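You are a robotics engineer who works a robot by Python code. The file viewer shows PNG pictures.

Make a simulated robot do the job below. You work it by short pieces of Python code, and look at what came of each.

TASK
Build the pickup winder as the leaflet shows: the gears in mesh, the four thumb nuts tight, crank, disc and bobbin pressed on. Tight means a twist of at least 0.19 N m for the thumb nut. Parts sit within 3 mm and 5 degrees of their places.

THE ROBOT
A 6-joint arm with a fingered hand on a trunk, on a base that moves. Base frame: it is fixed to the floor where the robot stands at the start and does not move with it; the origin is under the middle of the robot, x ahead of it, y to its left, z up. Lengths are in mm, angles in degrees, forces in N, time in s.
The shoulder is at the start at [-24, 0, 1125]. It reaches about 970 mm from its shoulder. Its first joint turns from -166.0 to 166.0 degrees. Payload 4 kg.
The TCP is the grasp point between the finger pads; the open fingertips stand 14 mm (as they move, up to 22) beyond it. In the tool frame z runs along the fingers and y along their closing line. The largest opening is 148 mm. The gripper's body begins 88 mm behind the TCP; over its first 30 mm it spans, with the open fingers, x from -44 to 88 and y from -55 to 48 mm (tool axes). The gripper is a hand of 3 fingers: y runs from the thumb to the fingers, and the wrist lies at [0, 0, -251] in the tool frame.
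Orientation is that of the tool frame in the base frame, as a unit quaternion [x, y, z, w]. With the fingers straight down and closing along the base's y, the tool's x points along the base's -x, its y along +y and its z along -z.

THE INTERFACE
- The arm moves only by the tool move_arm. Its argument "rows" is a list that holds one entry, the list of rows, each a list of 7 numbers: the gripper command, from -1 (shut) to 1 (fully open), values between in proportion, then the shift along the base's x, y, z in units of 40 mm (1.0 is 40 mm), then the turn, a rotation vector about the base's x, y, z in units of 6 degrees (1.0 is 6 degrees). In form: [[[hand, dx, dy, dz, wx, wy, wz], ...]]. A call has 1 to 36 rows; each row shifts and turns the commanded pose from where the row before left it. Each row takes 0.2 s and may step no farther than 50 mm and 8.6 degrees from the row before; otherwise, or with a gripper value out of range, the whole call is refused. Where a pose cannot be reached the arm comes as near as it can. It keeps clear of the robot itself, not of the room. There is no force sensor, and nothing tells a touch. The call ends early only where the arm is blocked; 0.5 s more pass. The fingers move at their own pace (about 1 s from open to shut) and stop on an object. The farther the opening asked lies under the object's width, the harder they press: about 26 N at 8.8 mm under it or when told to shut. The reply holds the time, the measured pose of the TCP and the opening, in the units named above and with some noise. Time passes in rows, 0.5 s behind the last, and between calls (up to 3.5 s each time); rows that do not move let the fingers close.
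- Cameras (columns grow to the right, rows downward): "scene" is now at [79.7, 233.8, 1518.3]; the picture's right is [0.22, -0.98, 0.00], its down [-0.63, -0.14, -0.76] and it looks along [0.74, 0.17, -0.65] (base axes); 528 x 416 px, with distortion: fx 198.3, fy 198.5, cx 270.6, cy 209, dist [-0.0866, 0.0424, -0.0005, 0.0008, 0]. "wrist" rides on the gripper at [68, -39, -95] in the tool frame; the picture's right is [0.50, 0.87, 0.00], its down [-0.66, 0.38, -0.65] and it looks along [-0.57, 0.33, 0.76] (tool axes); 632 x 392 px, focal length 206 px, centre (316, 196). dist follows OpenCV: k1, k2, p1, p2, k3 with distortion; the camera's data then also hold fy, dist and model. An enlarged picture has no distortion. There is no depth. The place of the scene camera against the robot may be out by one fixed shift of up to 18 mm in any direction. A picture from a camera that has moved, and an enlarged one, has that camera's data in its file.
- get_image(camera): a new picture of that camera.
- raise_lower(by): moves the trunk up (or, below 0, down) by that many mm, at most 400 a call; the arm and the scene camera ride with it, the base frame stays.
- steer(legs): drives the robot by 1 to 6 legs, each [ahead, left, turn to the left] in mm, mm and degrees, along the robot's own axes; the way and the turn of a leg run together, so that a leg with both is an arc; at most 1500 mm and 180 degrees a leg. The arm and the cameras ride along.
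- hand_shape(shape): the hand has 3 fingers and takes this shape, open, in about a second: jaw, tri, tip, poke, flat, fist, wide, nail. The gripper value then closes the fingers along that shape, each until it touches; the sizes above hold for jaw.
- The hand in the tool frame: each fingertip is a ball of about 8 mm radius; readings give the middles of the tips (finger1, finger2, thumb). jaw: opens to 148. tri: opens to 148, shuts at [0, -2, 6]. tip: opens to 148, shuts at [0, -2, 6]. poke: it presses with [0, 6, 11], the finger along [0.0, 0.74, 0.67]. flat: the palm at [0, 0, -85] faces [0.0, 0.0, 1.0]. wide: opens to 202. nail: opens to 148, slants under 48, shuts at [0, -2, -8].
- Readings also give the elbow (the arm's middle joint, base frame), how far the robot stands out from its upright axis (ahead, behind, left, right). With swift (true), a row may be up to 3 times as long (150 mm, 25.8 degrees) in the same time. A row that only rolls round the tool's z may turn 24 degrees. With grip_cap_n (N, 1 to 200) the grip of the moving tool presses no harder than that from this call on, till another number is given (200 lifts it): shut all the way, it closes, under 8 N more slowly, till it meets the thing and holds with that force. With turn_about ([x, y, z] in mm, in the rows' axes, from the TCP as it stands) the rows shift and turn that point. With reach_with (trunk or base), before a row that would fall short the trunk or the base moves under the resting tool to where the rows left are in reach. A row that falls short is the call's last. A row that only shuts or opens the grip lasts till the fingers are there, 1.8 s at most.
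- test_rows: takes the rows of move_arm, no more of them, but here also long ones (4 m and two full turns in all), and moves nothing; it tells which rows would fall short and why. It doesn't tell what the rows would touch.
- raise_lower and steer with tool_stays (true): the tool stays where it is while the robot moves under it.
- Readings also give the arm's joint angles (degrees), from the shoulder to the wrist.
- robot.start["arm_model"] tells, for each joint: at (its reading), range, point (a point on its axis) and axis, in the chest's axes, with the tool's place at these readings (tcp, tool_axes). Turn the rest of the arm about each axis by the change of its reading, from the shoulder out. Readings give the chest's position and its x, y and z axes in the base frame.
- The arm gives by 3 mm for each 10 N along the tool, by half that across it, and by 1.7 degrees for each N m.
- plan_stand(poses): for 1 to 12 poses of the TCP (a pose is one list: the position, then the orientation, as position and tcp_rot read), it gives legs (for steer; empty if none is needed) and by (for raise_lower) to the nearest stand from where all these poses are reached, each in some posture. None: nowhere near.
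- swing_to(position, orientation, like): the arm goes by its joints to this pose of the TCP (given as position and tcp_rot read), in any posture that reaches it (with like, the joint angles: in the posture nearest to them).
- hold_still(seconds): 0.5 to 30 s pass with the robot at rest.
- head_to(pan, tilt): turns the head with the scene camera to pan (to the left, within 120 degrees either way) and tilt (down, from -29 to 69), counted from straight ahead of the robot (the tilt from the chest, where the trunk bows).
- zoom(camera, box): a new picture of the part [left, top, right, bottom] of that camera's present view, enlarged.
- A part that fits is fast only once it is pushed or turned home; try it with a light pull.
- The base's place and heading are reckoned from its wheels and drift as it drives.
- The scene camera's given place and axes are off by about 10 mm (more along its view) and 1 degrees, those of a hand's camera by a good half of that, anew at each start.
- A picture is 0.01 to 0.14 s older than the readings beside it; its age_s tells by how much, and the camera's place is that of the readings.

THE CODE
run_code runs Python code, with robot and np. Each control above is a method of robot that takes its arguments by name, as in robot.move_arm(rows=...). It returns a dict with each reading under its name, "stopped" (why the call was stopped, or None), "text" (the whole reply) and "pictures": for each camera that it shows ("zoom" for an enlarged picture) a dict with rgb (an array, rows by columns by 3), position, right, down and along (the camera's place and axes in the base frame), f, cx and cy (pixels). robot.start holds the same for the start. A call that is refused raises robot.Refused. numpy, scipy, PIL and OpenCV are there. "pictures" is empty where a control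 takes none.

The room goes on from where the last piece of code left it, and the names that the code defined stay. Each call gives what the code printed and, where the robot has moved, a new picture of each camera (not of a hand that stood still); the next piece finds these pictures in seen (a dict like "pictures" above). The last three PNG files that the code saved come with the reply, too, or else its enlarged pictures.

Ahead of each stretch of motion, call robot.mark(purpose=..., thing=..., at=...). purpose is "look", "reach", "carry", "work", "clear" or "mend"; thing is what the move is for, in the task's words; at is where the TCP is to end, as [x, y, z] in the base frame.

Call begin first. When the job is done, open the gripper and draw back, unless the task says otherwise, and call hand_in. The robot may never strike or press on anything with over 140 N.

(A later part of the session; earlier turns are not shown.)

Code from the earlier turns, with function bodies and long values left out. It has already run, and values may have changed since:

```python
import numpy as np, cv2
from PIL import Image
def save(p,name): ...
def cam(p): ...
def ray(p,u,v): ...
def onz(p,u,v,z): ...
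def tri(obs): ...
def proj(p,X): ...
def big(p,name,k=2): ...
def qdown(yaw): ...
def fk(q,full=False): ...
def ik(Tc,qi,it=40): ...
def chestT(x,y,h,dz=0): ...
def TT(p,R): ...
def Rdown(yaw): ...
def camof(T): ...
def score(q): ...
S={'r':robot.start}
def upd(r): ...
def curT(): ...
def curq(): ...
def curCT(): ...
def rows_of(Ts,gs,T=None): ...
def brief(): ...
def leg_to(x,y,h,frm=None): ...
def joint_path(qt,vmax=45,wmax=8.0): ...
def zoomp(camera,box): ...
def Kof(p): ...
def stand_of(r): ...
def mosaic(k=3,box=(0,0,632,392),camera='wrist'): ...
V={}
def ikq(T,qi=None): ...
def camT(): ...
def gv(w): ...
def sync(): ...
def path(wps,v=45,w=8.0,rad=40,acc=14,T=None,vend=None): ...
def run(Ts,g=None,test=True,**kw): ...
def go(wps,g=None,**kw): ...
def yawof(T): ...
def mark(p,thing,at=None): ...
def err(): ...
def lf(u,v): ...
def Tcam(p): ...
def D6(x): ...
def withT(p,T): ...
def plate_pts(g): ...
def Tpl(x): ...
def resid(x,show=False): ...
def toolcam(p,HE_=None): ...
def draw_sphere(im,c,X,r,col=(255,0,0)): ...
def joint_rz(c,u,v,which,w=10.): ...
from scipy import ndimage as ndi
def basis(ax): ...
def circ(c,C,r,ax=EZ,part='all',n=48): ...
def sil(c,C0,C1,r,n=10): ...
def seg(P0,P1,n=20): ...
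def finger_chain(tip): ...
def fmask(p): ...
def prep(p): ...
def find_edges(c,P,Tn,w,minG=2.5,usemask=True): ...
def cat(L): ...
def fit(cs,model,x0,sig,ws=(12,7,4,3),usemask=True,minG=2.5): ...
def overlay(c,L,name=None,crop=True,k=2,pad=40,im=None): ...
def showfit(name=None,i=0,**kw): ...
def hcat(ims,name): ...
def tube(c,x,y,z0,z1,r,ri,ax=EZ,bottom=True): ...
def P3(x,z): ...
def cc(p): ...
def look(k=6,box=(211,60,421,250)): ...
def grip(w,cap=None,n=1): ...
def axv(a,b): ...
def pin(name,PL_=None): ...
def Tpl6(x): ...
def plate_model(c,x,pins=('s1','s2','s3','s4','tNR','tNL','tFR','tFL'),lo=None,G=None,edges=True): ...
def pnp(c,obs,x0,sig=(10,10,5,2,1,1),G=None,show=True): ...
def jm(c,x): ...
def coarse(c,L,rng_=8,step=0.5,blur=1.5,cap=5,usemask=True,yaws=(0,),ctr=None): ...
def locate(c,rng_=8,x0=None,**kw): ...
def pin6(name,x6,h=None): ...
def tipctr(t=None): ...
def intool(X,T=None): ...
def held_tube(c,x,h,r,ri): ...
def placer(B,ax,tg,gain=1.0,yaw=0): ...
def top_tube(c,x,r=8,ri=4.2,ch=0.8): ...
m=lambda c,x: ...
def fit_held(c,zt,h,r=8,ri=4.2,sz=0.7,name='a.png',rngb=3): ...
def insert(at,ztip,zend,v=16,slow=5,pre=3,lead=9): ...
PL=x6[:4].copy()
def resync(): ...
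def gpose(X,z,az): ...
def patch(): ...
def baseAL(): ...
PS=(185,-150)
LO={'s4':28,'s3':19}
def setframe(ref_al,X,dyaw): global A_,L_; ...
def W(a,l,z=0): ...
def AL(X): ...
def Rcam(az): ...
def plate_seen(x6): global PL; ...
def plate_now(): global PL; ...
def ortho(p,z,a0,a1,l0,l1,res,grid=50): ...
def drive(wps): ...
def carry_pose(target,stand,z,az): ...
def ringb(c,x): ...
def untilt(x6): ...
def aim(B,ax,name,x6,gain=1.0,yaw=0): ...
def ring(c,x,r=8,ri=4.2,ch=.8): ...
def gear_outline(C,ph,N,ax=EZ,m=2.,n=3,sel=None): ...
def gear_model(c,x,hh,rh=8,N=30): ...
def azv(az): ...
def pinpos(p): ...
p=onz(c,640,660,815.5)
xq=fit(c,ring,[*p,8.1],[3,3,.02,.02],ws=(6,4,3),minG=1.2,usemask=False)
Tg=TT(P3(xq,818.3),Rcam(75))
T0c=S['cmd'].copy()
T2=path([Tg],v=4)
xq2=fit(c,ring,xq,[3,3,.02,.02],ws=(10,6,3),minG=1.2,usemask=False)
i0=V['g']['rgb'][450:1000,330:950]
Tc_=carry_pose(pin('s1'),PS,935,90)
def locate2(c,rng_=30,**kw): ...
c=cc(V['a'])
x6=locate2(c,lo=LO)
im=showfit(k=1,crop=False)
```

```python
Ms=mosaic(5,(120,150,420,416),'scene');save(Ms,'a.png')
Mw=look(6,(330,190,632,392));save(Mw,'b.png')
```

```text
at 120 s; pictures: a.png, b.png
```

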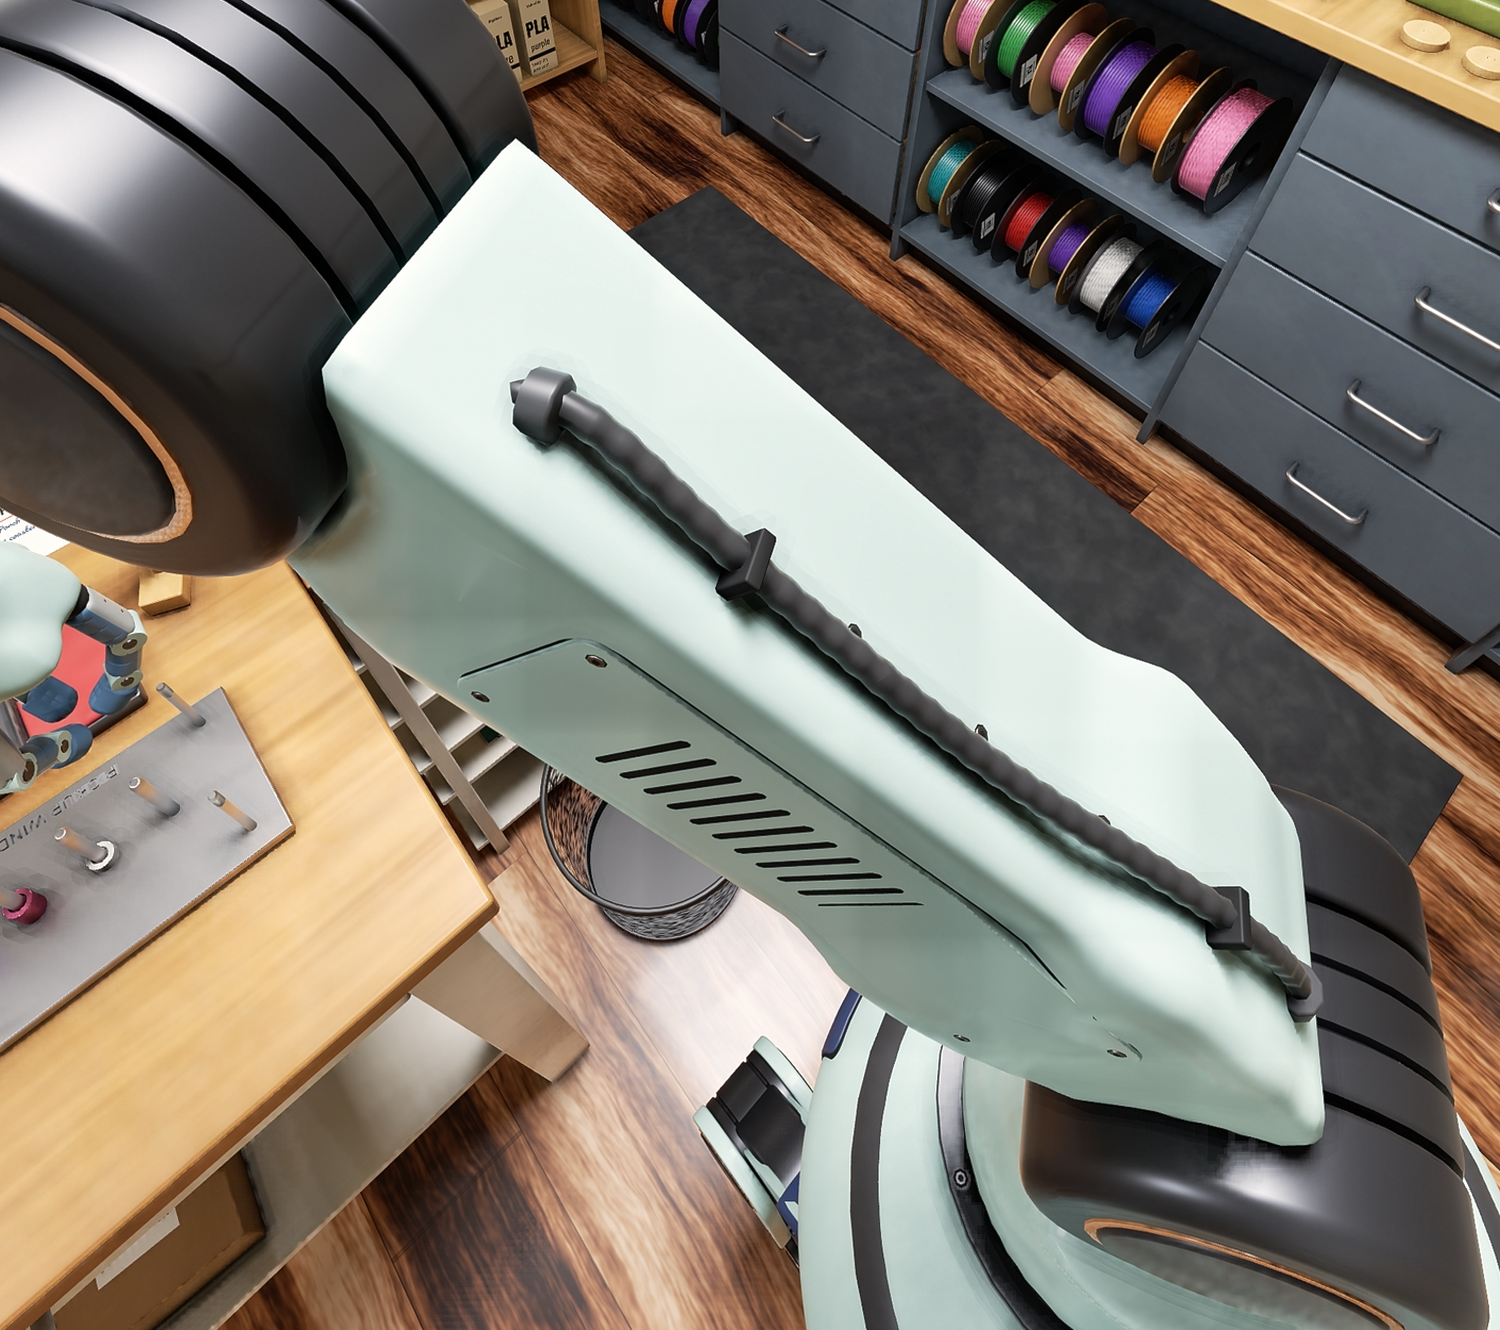

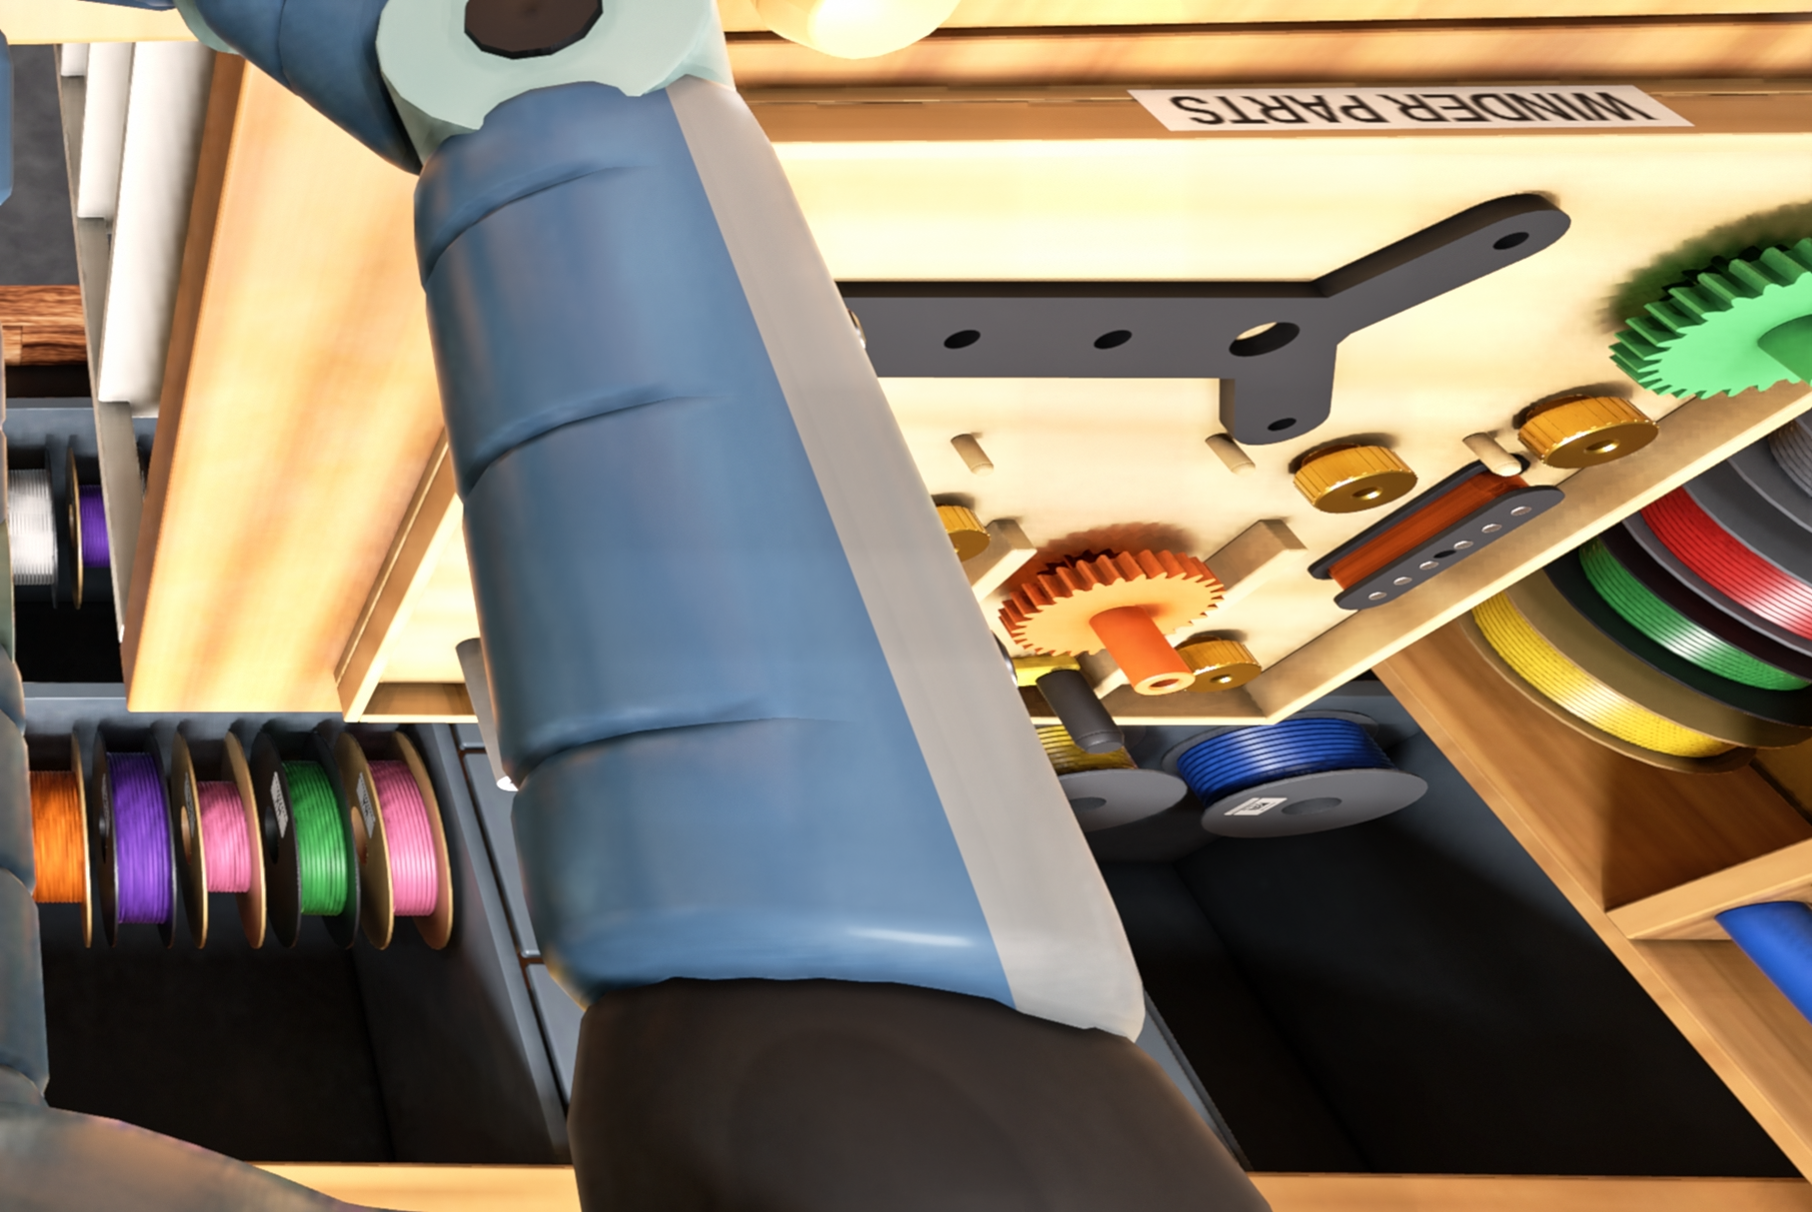

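```python
Tg=TT(W(640,-470,1000),Rcam(150))
mark('mend','white spacer: find where it fell',Tg[:3,3])
go([TT(W(640,0,1000),Rcam(110)),Tg],gv(24),rad=100);err()
Ms=mosaic(5,(120,130,420,380),'scene');save(Ms,'a.png')
V['f']=look(3,(0,0,632,392));save(V['f'],'b.png')
```

```text
cam-cmd [ 0.72 -0.3  -1.01] [-0.26  0.02 -0.03] read-cmd [ 1.1 -1.2  0.7] w 23.9 q [ 35.7  30.2  85.8   5.   57.8 -68.8] t 124.3
at 124 s; pictures: scene, wrist, a.png, b.png
```

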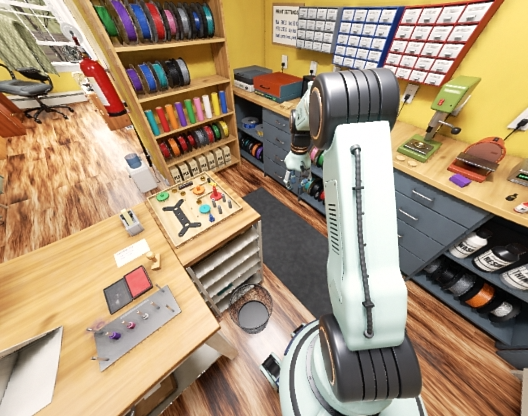

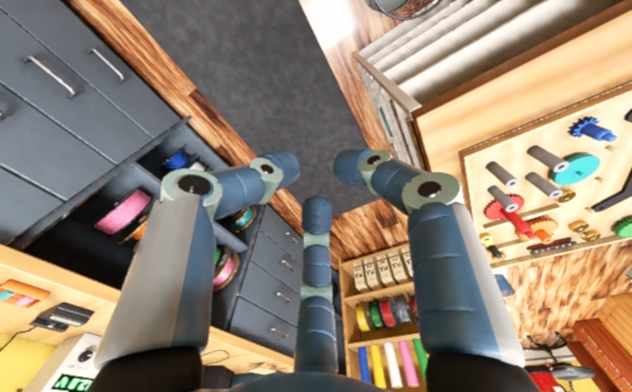

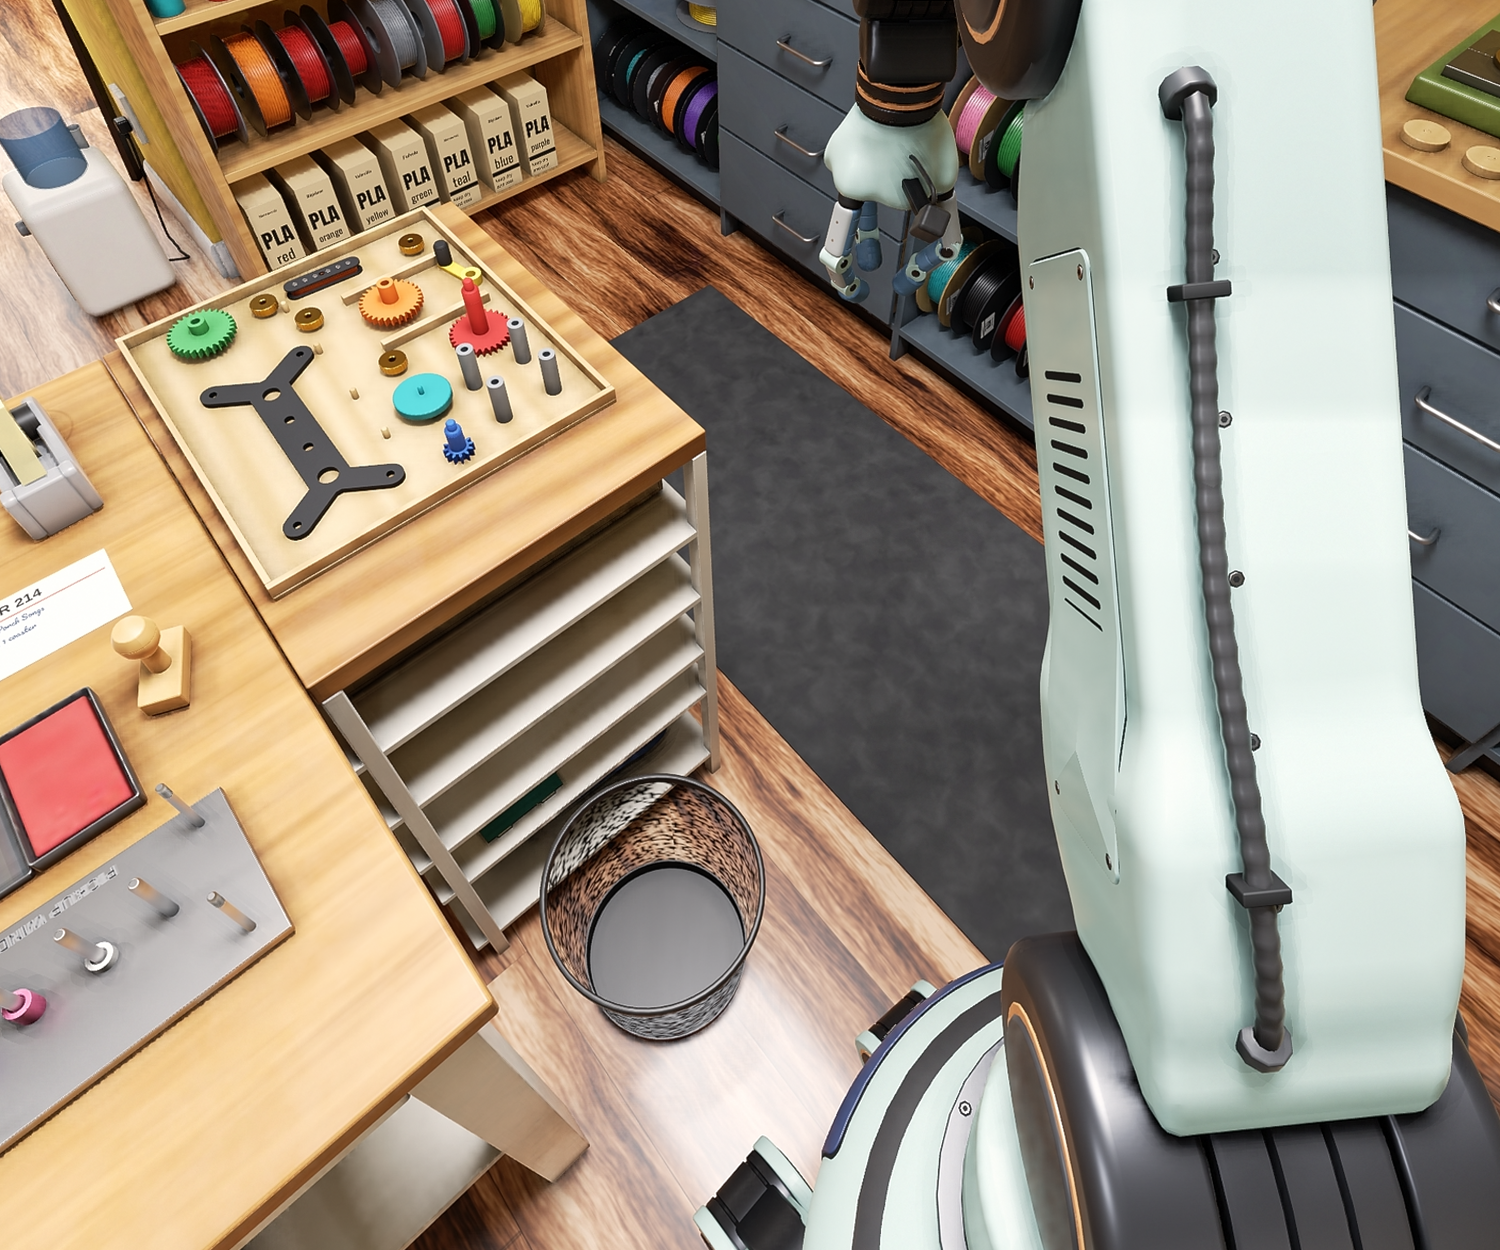

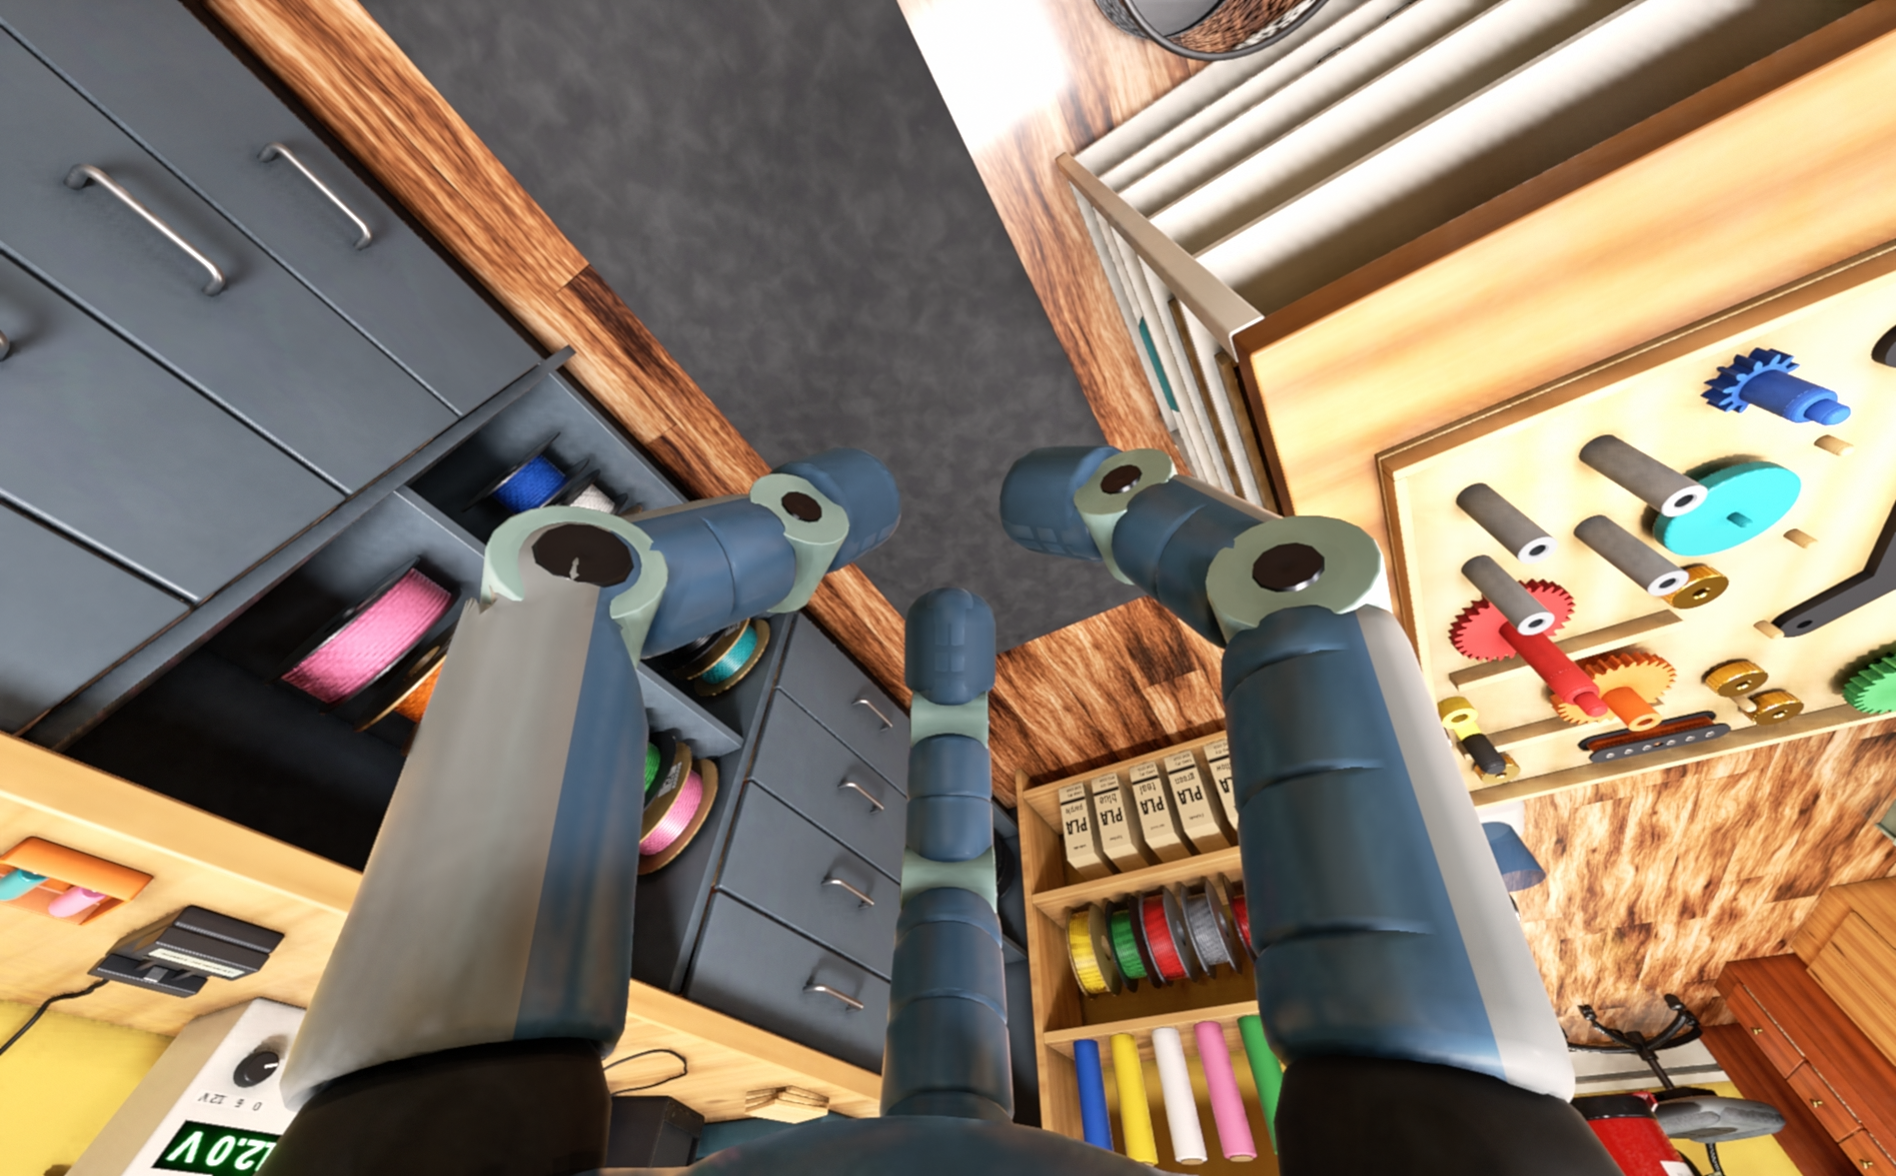

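```python
mark('mend','white spacer: find where it fell')
drive([(160,-600),(950,-690)])
upd(robot.head_to(pan=35,tilt=62))
Ms=mosaic(4,(60,60,480,400),'scene');save(Ms,'a.png')
V['f']=look(3,(0,0,632,392));save(V['f'],'b.png')
```

```text
base [ 934.2 -672.8] -0.2 tcp [1379.6 -990.4 1000. ] t 132.9
at 135 s; pictures: scene, wrist, a.png, b.png
```

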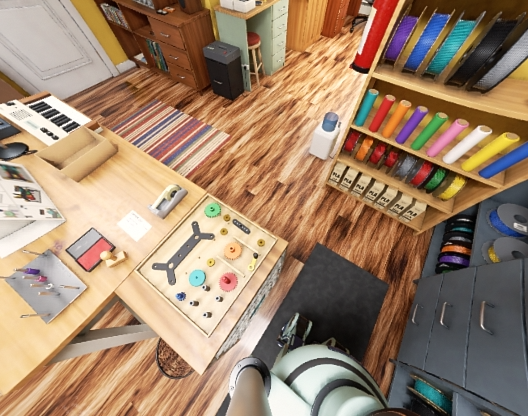

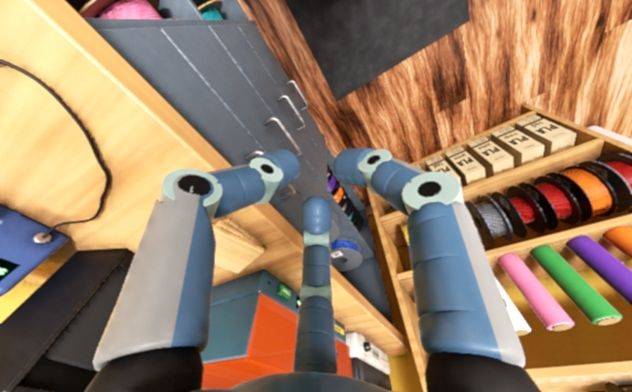

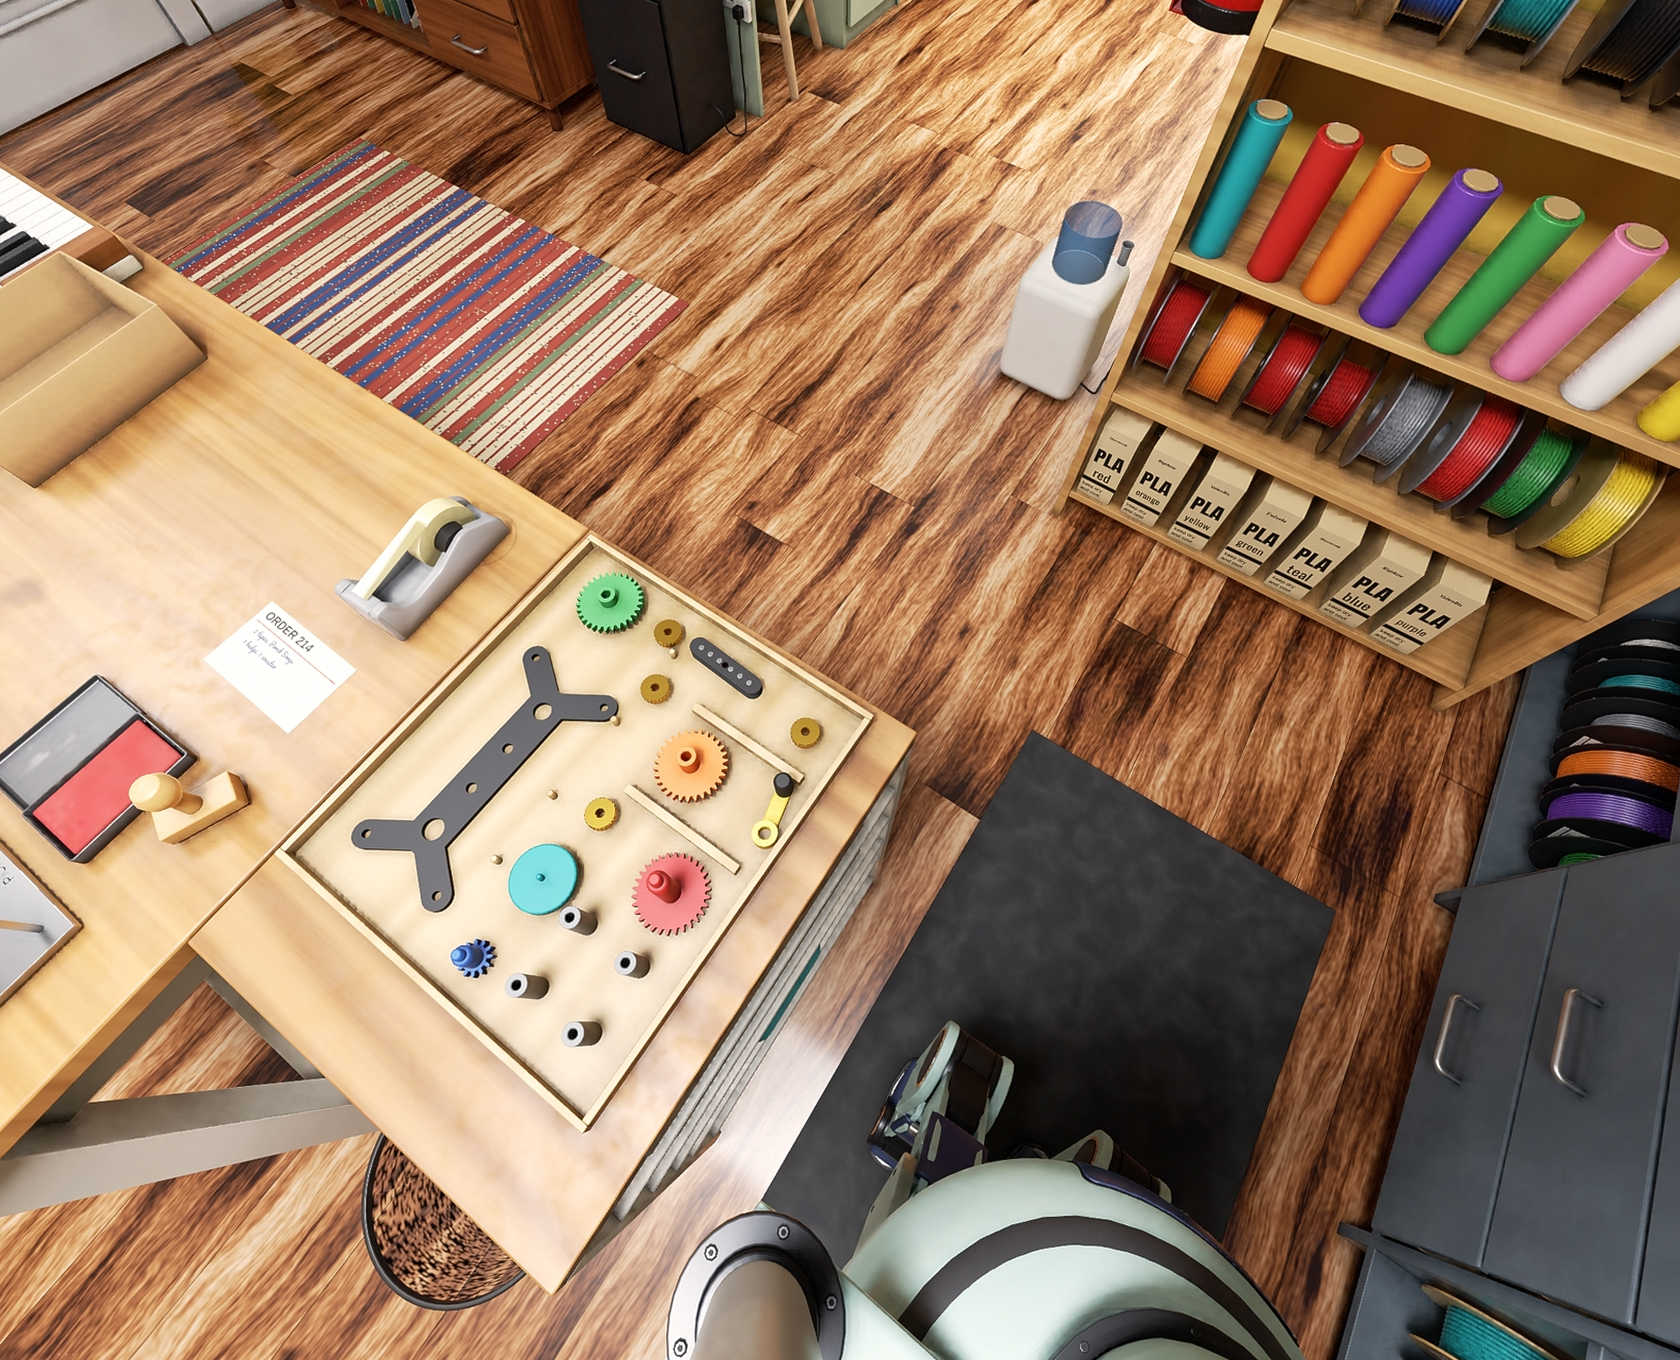

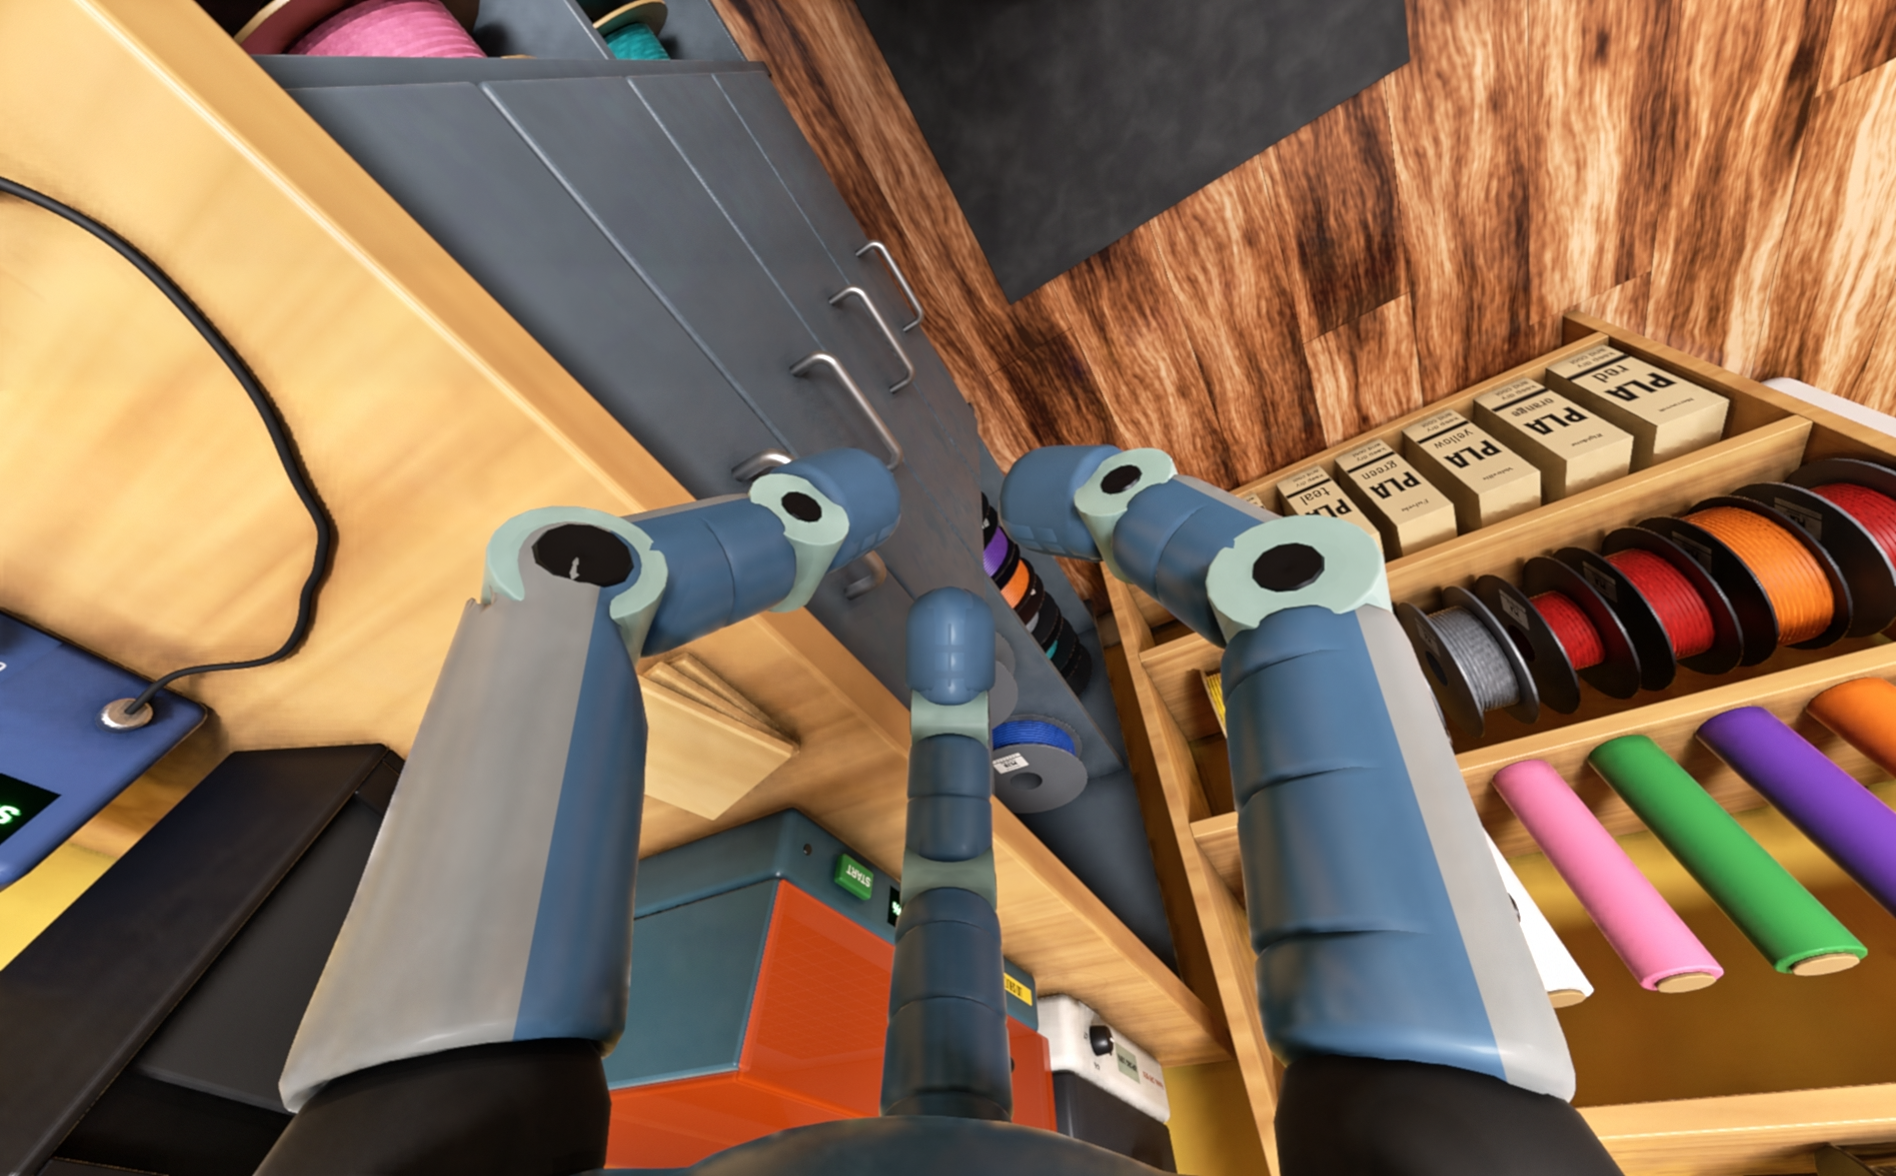

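```python
Tg=TT(W(1400,-330,1000),Rcam(200))
mark('mend','white spacer: find where it fell',Tg[:3,3])
go([Tg]);err()
V['f']=look(4,(0,0,632,300));Image.fromarray(V['f']['rgb']).resize((1896,900),Image.LANCZOS).save('b.png')
def whites(p,smax=70,vmin=120,amin=25,amax=900,maxn=24):
    hsv=cv2.cvtColor(cv2.GaussianBlur(p['rgb'],(0,0),1),cv2.COLOR_RGB2HSV);s=hsv[...,1].astype(np.float32)
    bg=cv2.medianBlur(hsv[...,1],41).astype(np.float32);m=(s<smax)&(hsv[...,2]>vmin)&(bg-s>45)
    lab,n=ndi.label(m);out=[]
    for i,sl in enumerate(ndi.find_objects(lab)):
        a=(lab[sl]==i+1).sum();h,w=sl[0].stop-sl[0].start,sl[1].stop-sl[1].start
        if amin<=a<=amax and max(h,w)<3*min(h,w) and max(h,w)<45:out.append((float((bg-s)[sl][lab[sl]==i+1].mean()),(sl[1].start+sl[1].stop)//2,(sl[0].start+sl[0].stop)//2,int(a)))
    return sorted(out,reverse=True)[:maxn]
def sheet(p,c_,name,r=30):
    im=np.pad(p['rgb'],((r,r),(r,r),(0,0)));t=[cv2.resize(im[v:v+2*r,u:u+2*r],(150,150),interpolation=cv2.INTER_CUBIC) for _,u,v,a in c_]
    t+=[np.zeros((150,150,3),np.uint8)]*(-len(t)%8 if t else 8);Image.fromarray(np.vstack([np.hstack(t[i:i+8]) for i in range(0,len(t),8)])).save(name)
cw=whites(V['f']);print(cw);sheet(V['f'],cw,'a.png')
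```

```text
cam-cmd [ 0.33 -0.09  0.4 ] [-0.13 -0.36  0.33] read-cmd [-0.2 -0.1  1.3] w 23.9 q [-36.2  34.7  77.6  -5.5  61.6 -41.5] t 139.0
[(97.1776351928711, 2299, 1193, 152), (96.42308044433594, 2523, 1173, 26), (90.0, 2263, 633, 37), (88.23999786376953, 2270, 699, 25), (87.14286041259766, 2109, 817, 35), (85.62773895263672, 2237, 725, 137), (85.06849670410156, 1957, 933, 73), (84.53125, 2315, 675, 32), (83.70731353759766, 2003, 895, 41), (80.92500305175781, 1984, 936, 40), (79.07691955566406, 623, 806, 78), (79.0465087890625, 426, 864, 43), (78.0, 1967, 921, 37), (77.33158111572266, 384, 855, 190), (76.61538696289062, 2026, 884, 52), (75.27027130126953, 2162, 787, 37), (74.38027954101562, 2208, 998, 71), (74.20587921142578, 2223, 770, 34), (73.68041229248047, 2184, 763, 97), (73.57142639160156, 1753, 97, 42), (72.93022918701172, 1983, 911, 43), (72.61289978027344, 2330, 656, 31), (72.25714111328125, 2243, 623, 35), (72.04255676269531, 2070, 849, 47)]
at 139 s; pictures: scene, wrist, b.png, a.png
```

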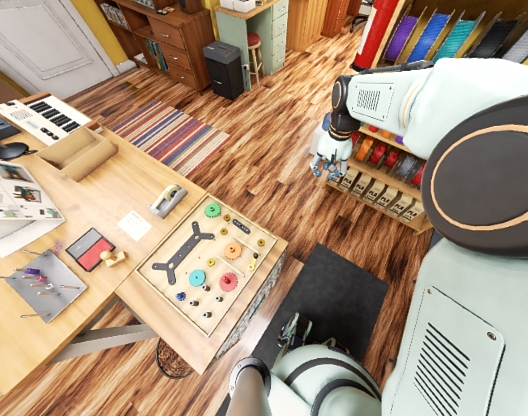

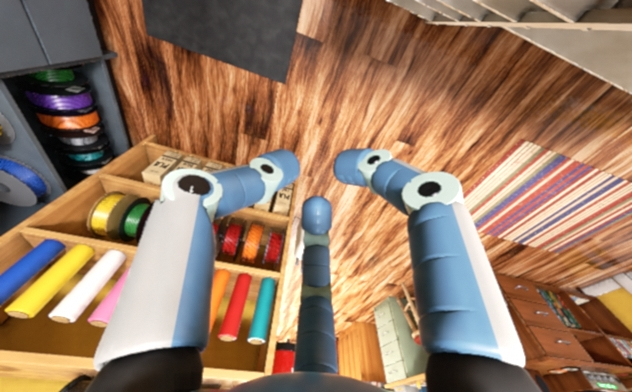

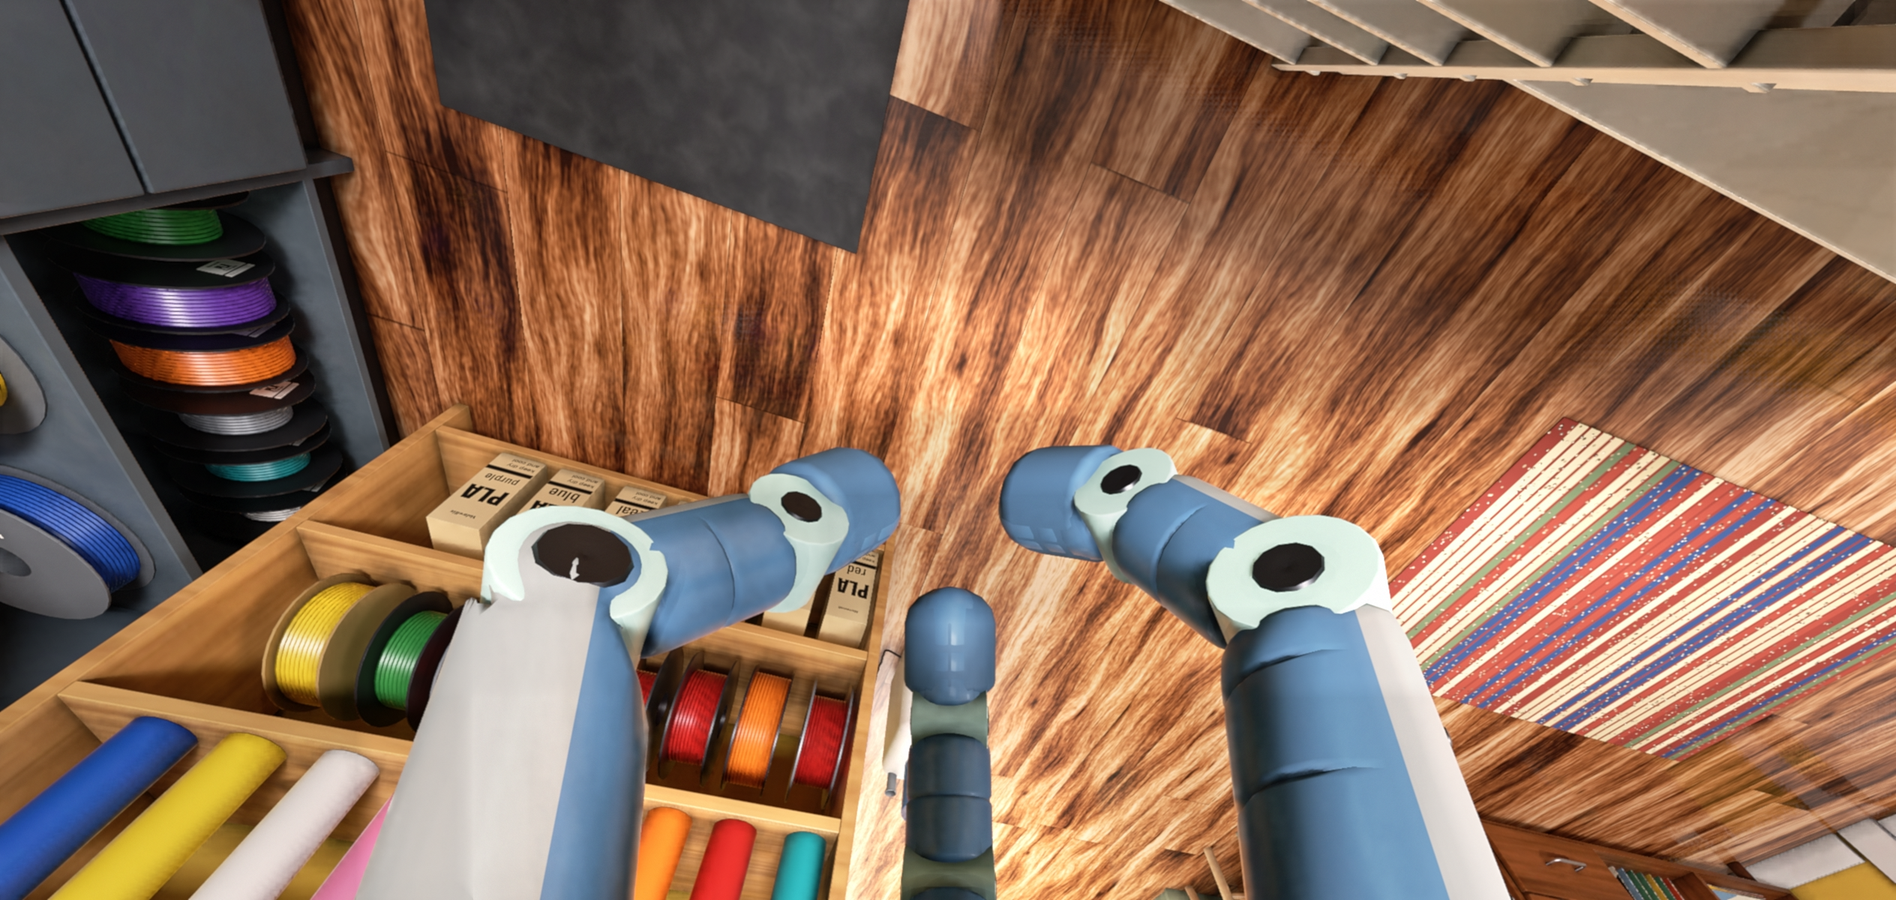

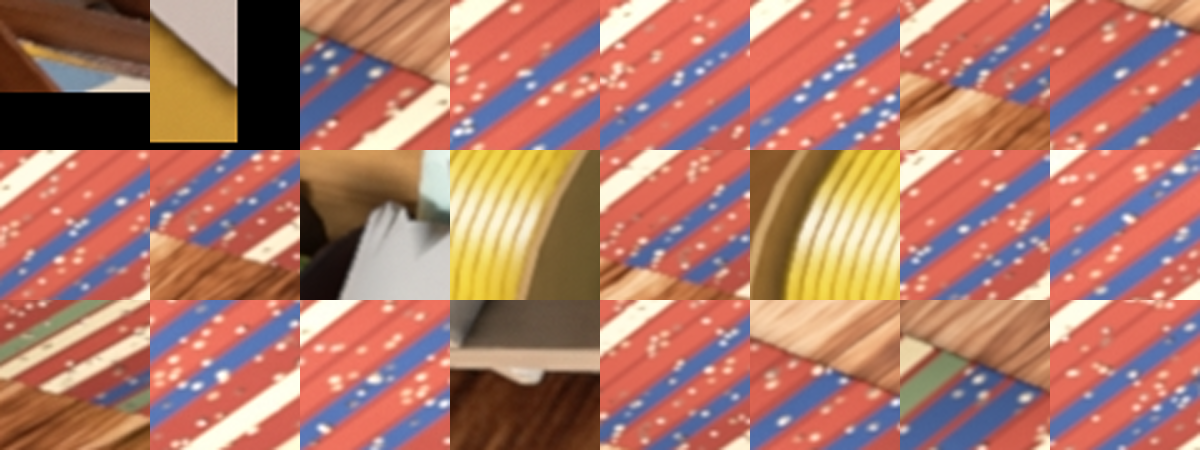

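```python
upd(robot.head_to(pan=118,tilt=50))
Ms=mosaic(4,(0,0,528,416),'scene');Image.fromarray(Ms['rgb']).resize((1848,1456),Image.LANCZOS).save('b.png')
cw=whites(Ms,amin=12);print(cw);sheet(Ms,cw,'a.png')
```

```text
[(123.46154022216797, 728, 194, 26), (122.61632537841797, 1684, 166, 245), (122.29545593261719, 647, 217, 44), (121.84825134277344, 2077, 606, 257), (120.5660400390625, 869, 14, 53), (117.80303192138672, 586, 262, 66), (106.35582733154297, 278, 362, 163), (104.87368774414062, 2053, 627, 95), (104.1520004272461, 609, 109, 125), (103.09174346923828, 632, 219, 218), (100.11164855957031, 569, 267, 206), (99.1515121459961, 203, 311, 198), (98.38461303710938, 3, 1376, 13), (96.8971939086914, 1674, 110, 107), (96.7146987915039, 557, 219, 347), (96.5628433227539, 1545, 38, 183), (95.50920104980469, 622, 171, 326), (94.92308044433594, 1914, 947, 13), (93.9473648071289, 1929, 947, 19), (93.77777862548828, 57, 310, 99), (93.66666412353516, 1663, 211, 69), (92.4920654296875, 863, 210, 63), (91.62601470947266, 248, 373, 123), (91.03738403320312, 236, 303, 107)]
at 141 s; pictures: scene, wrist, b.png, a.png
```

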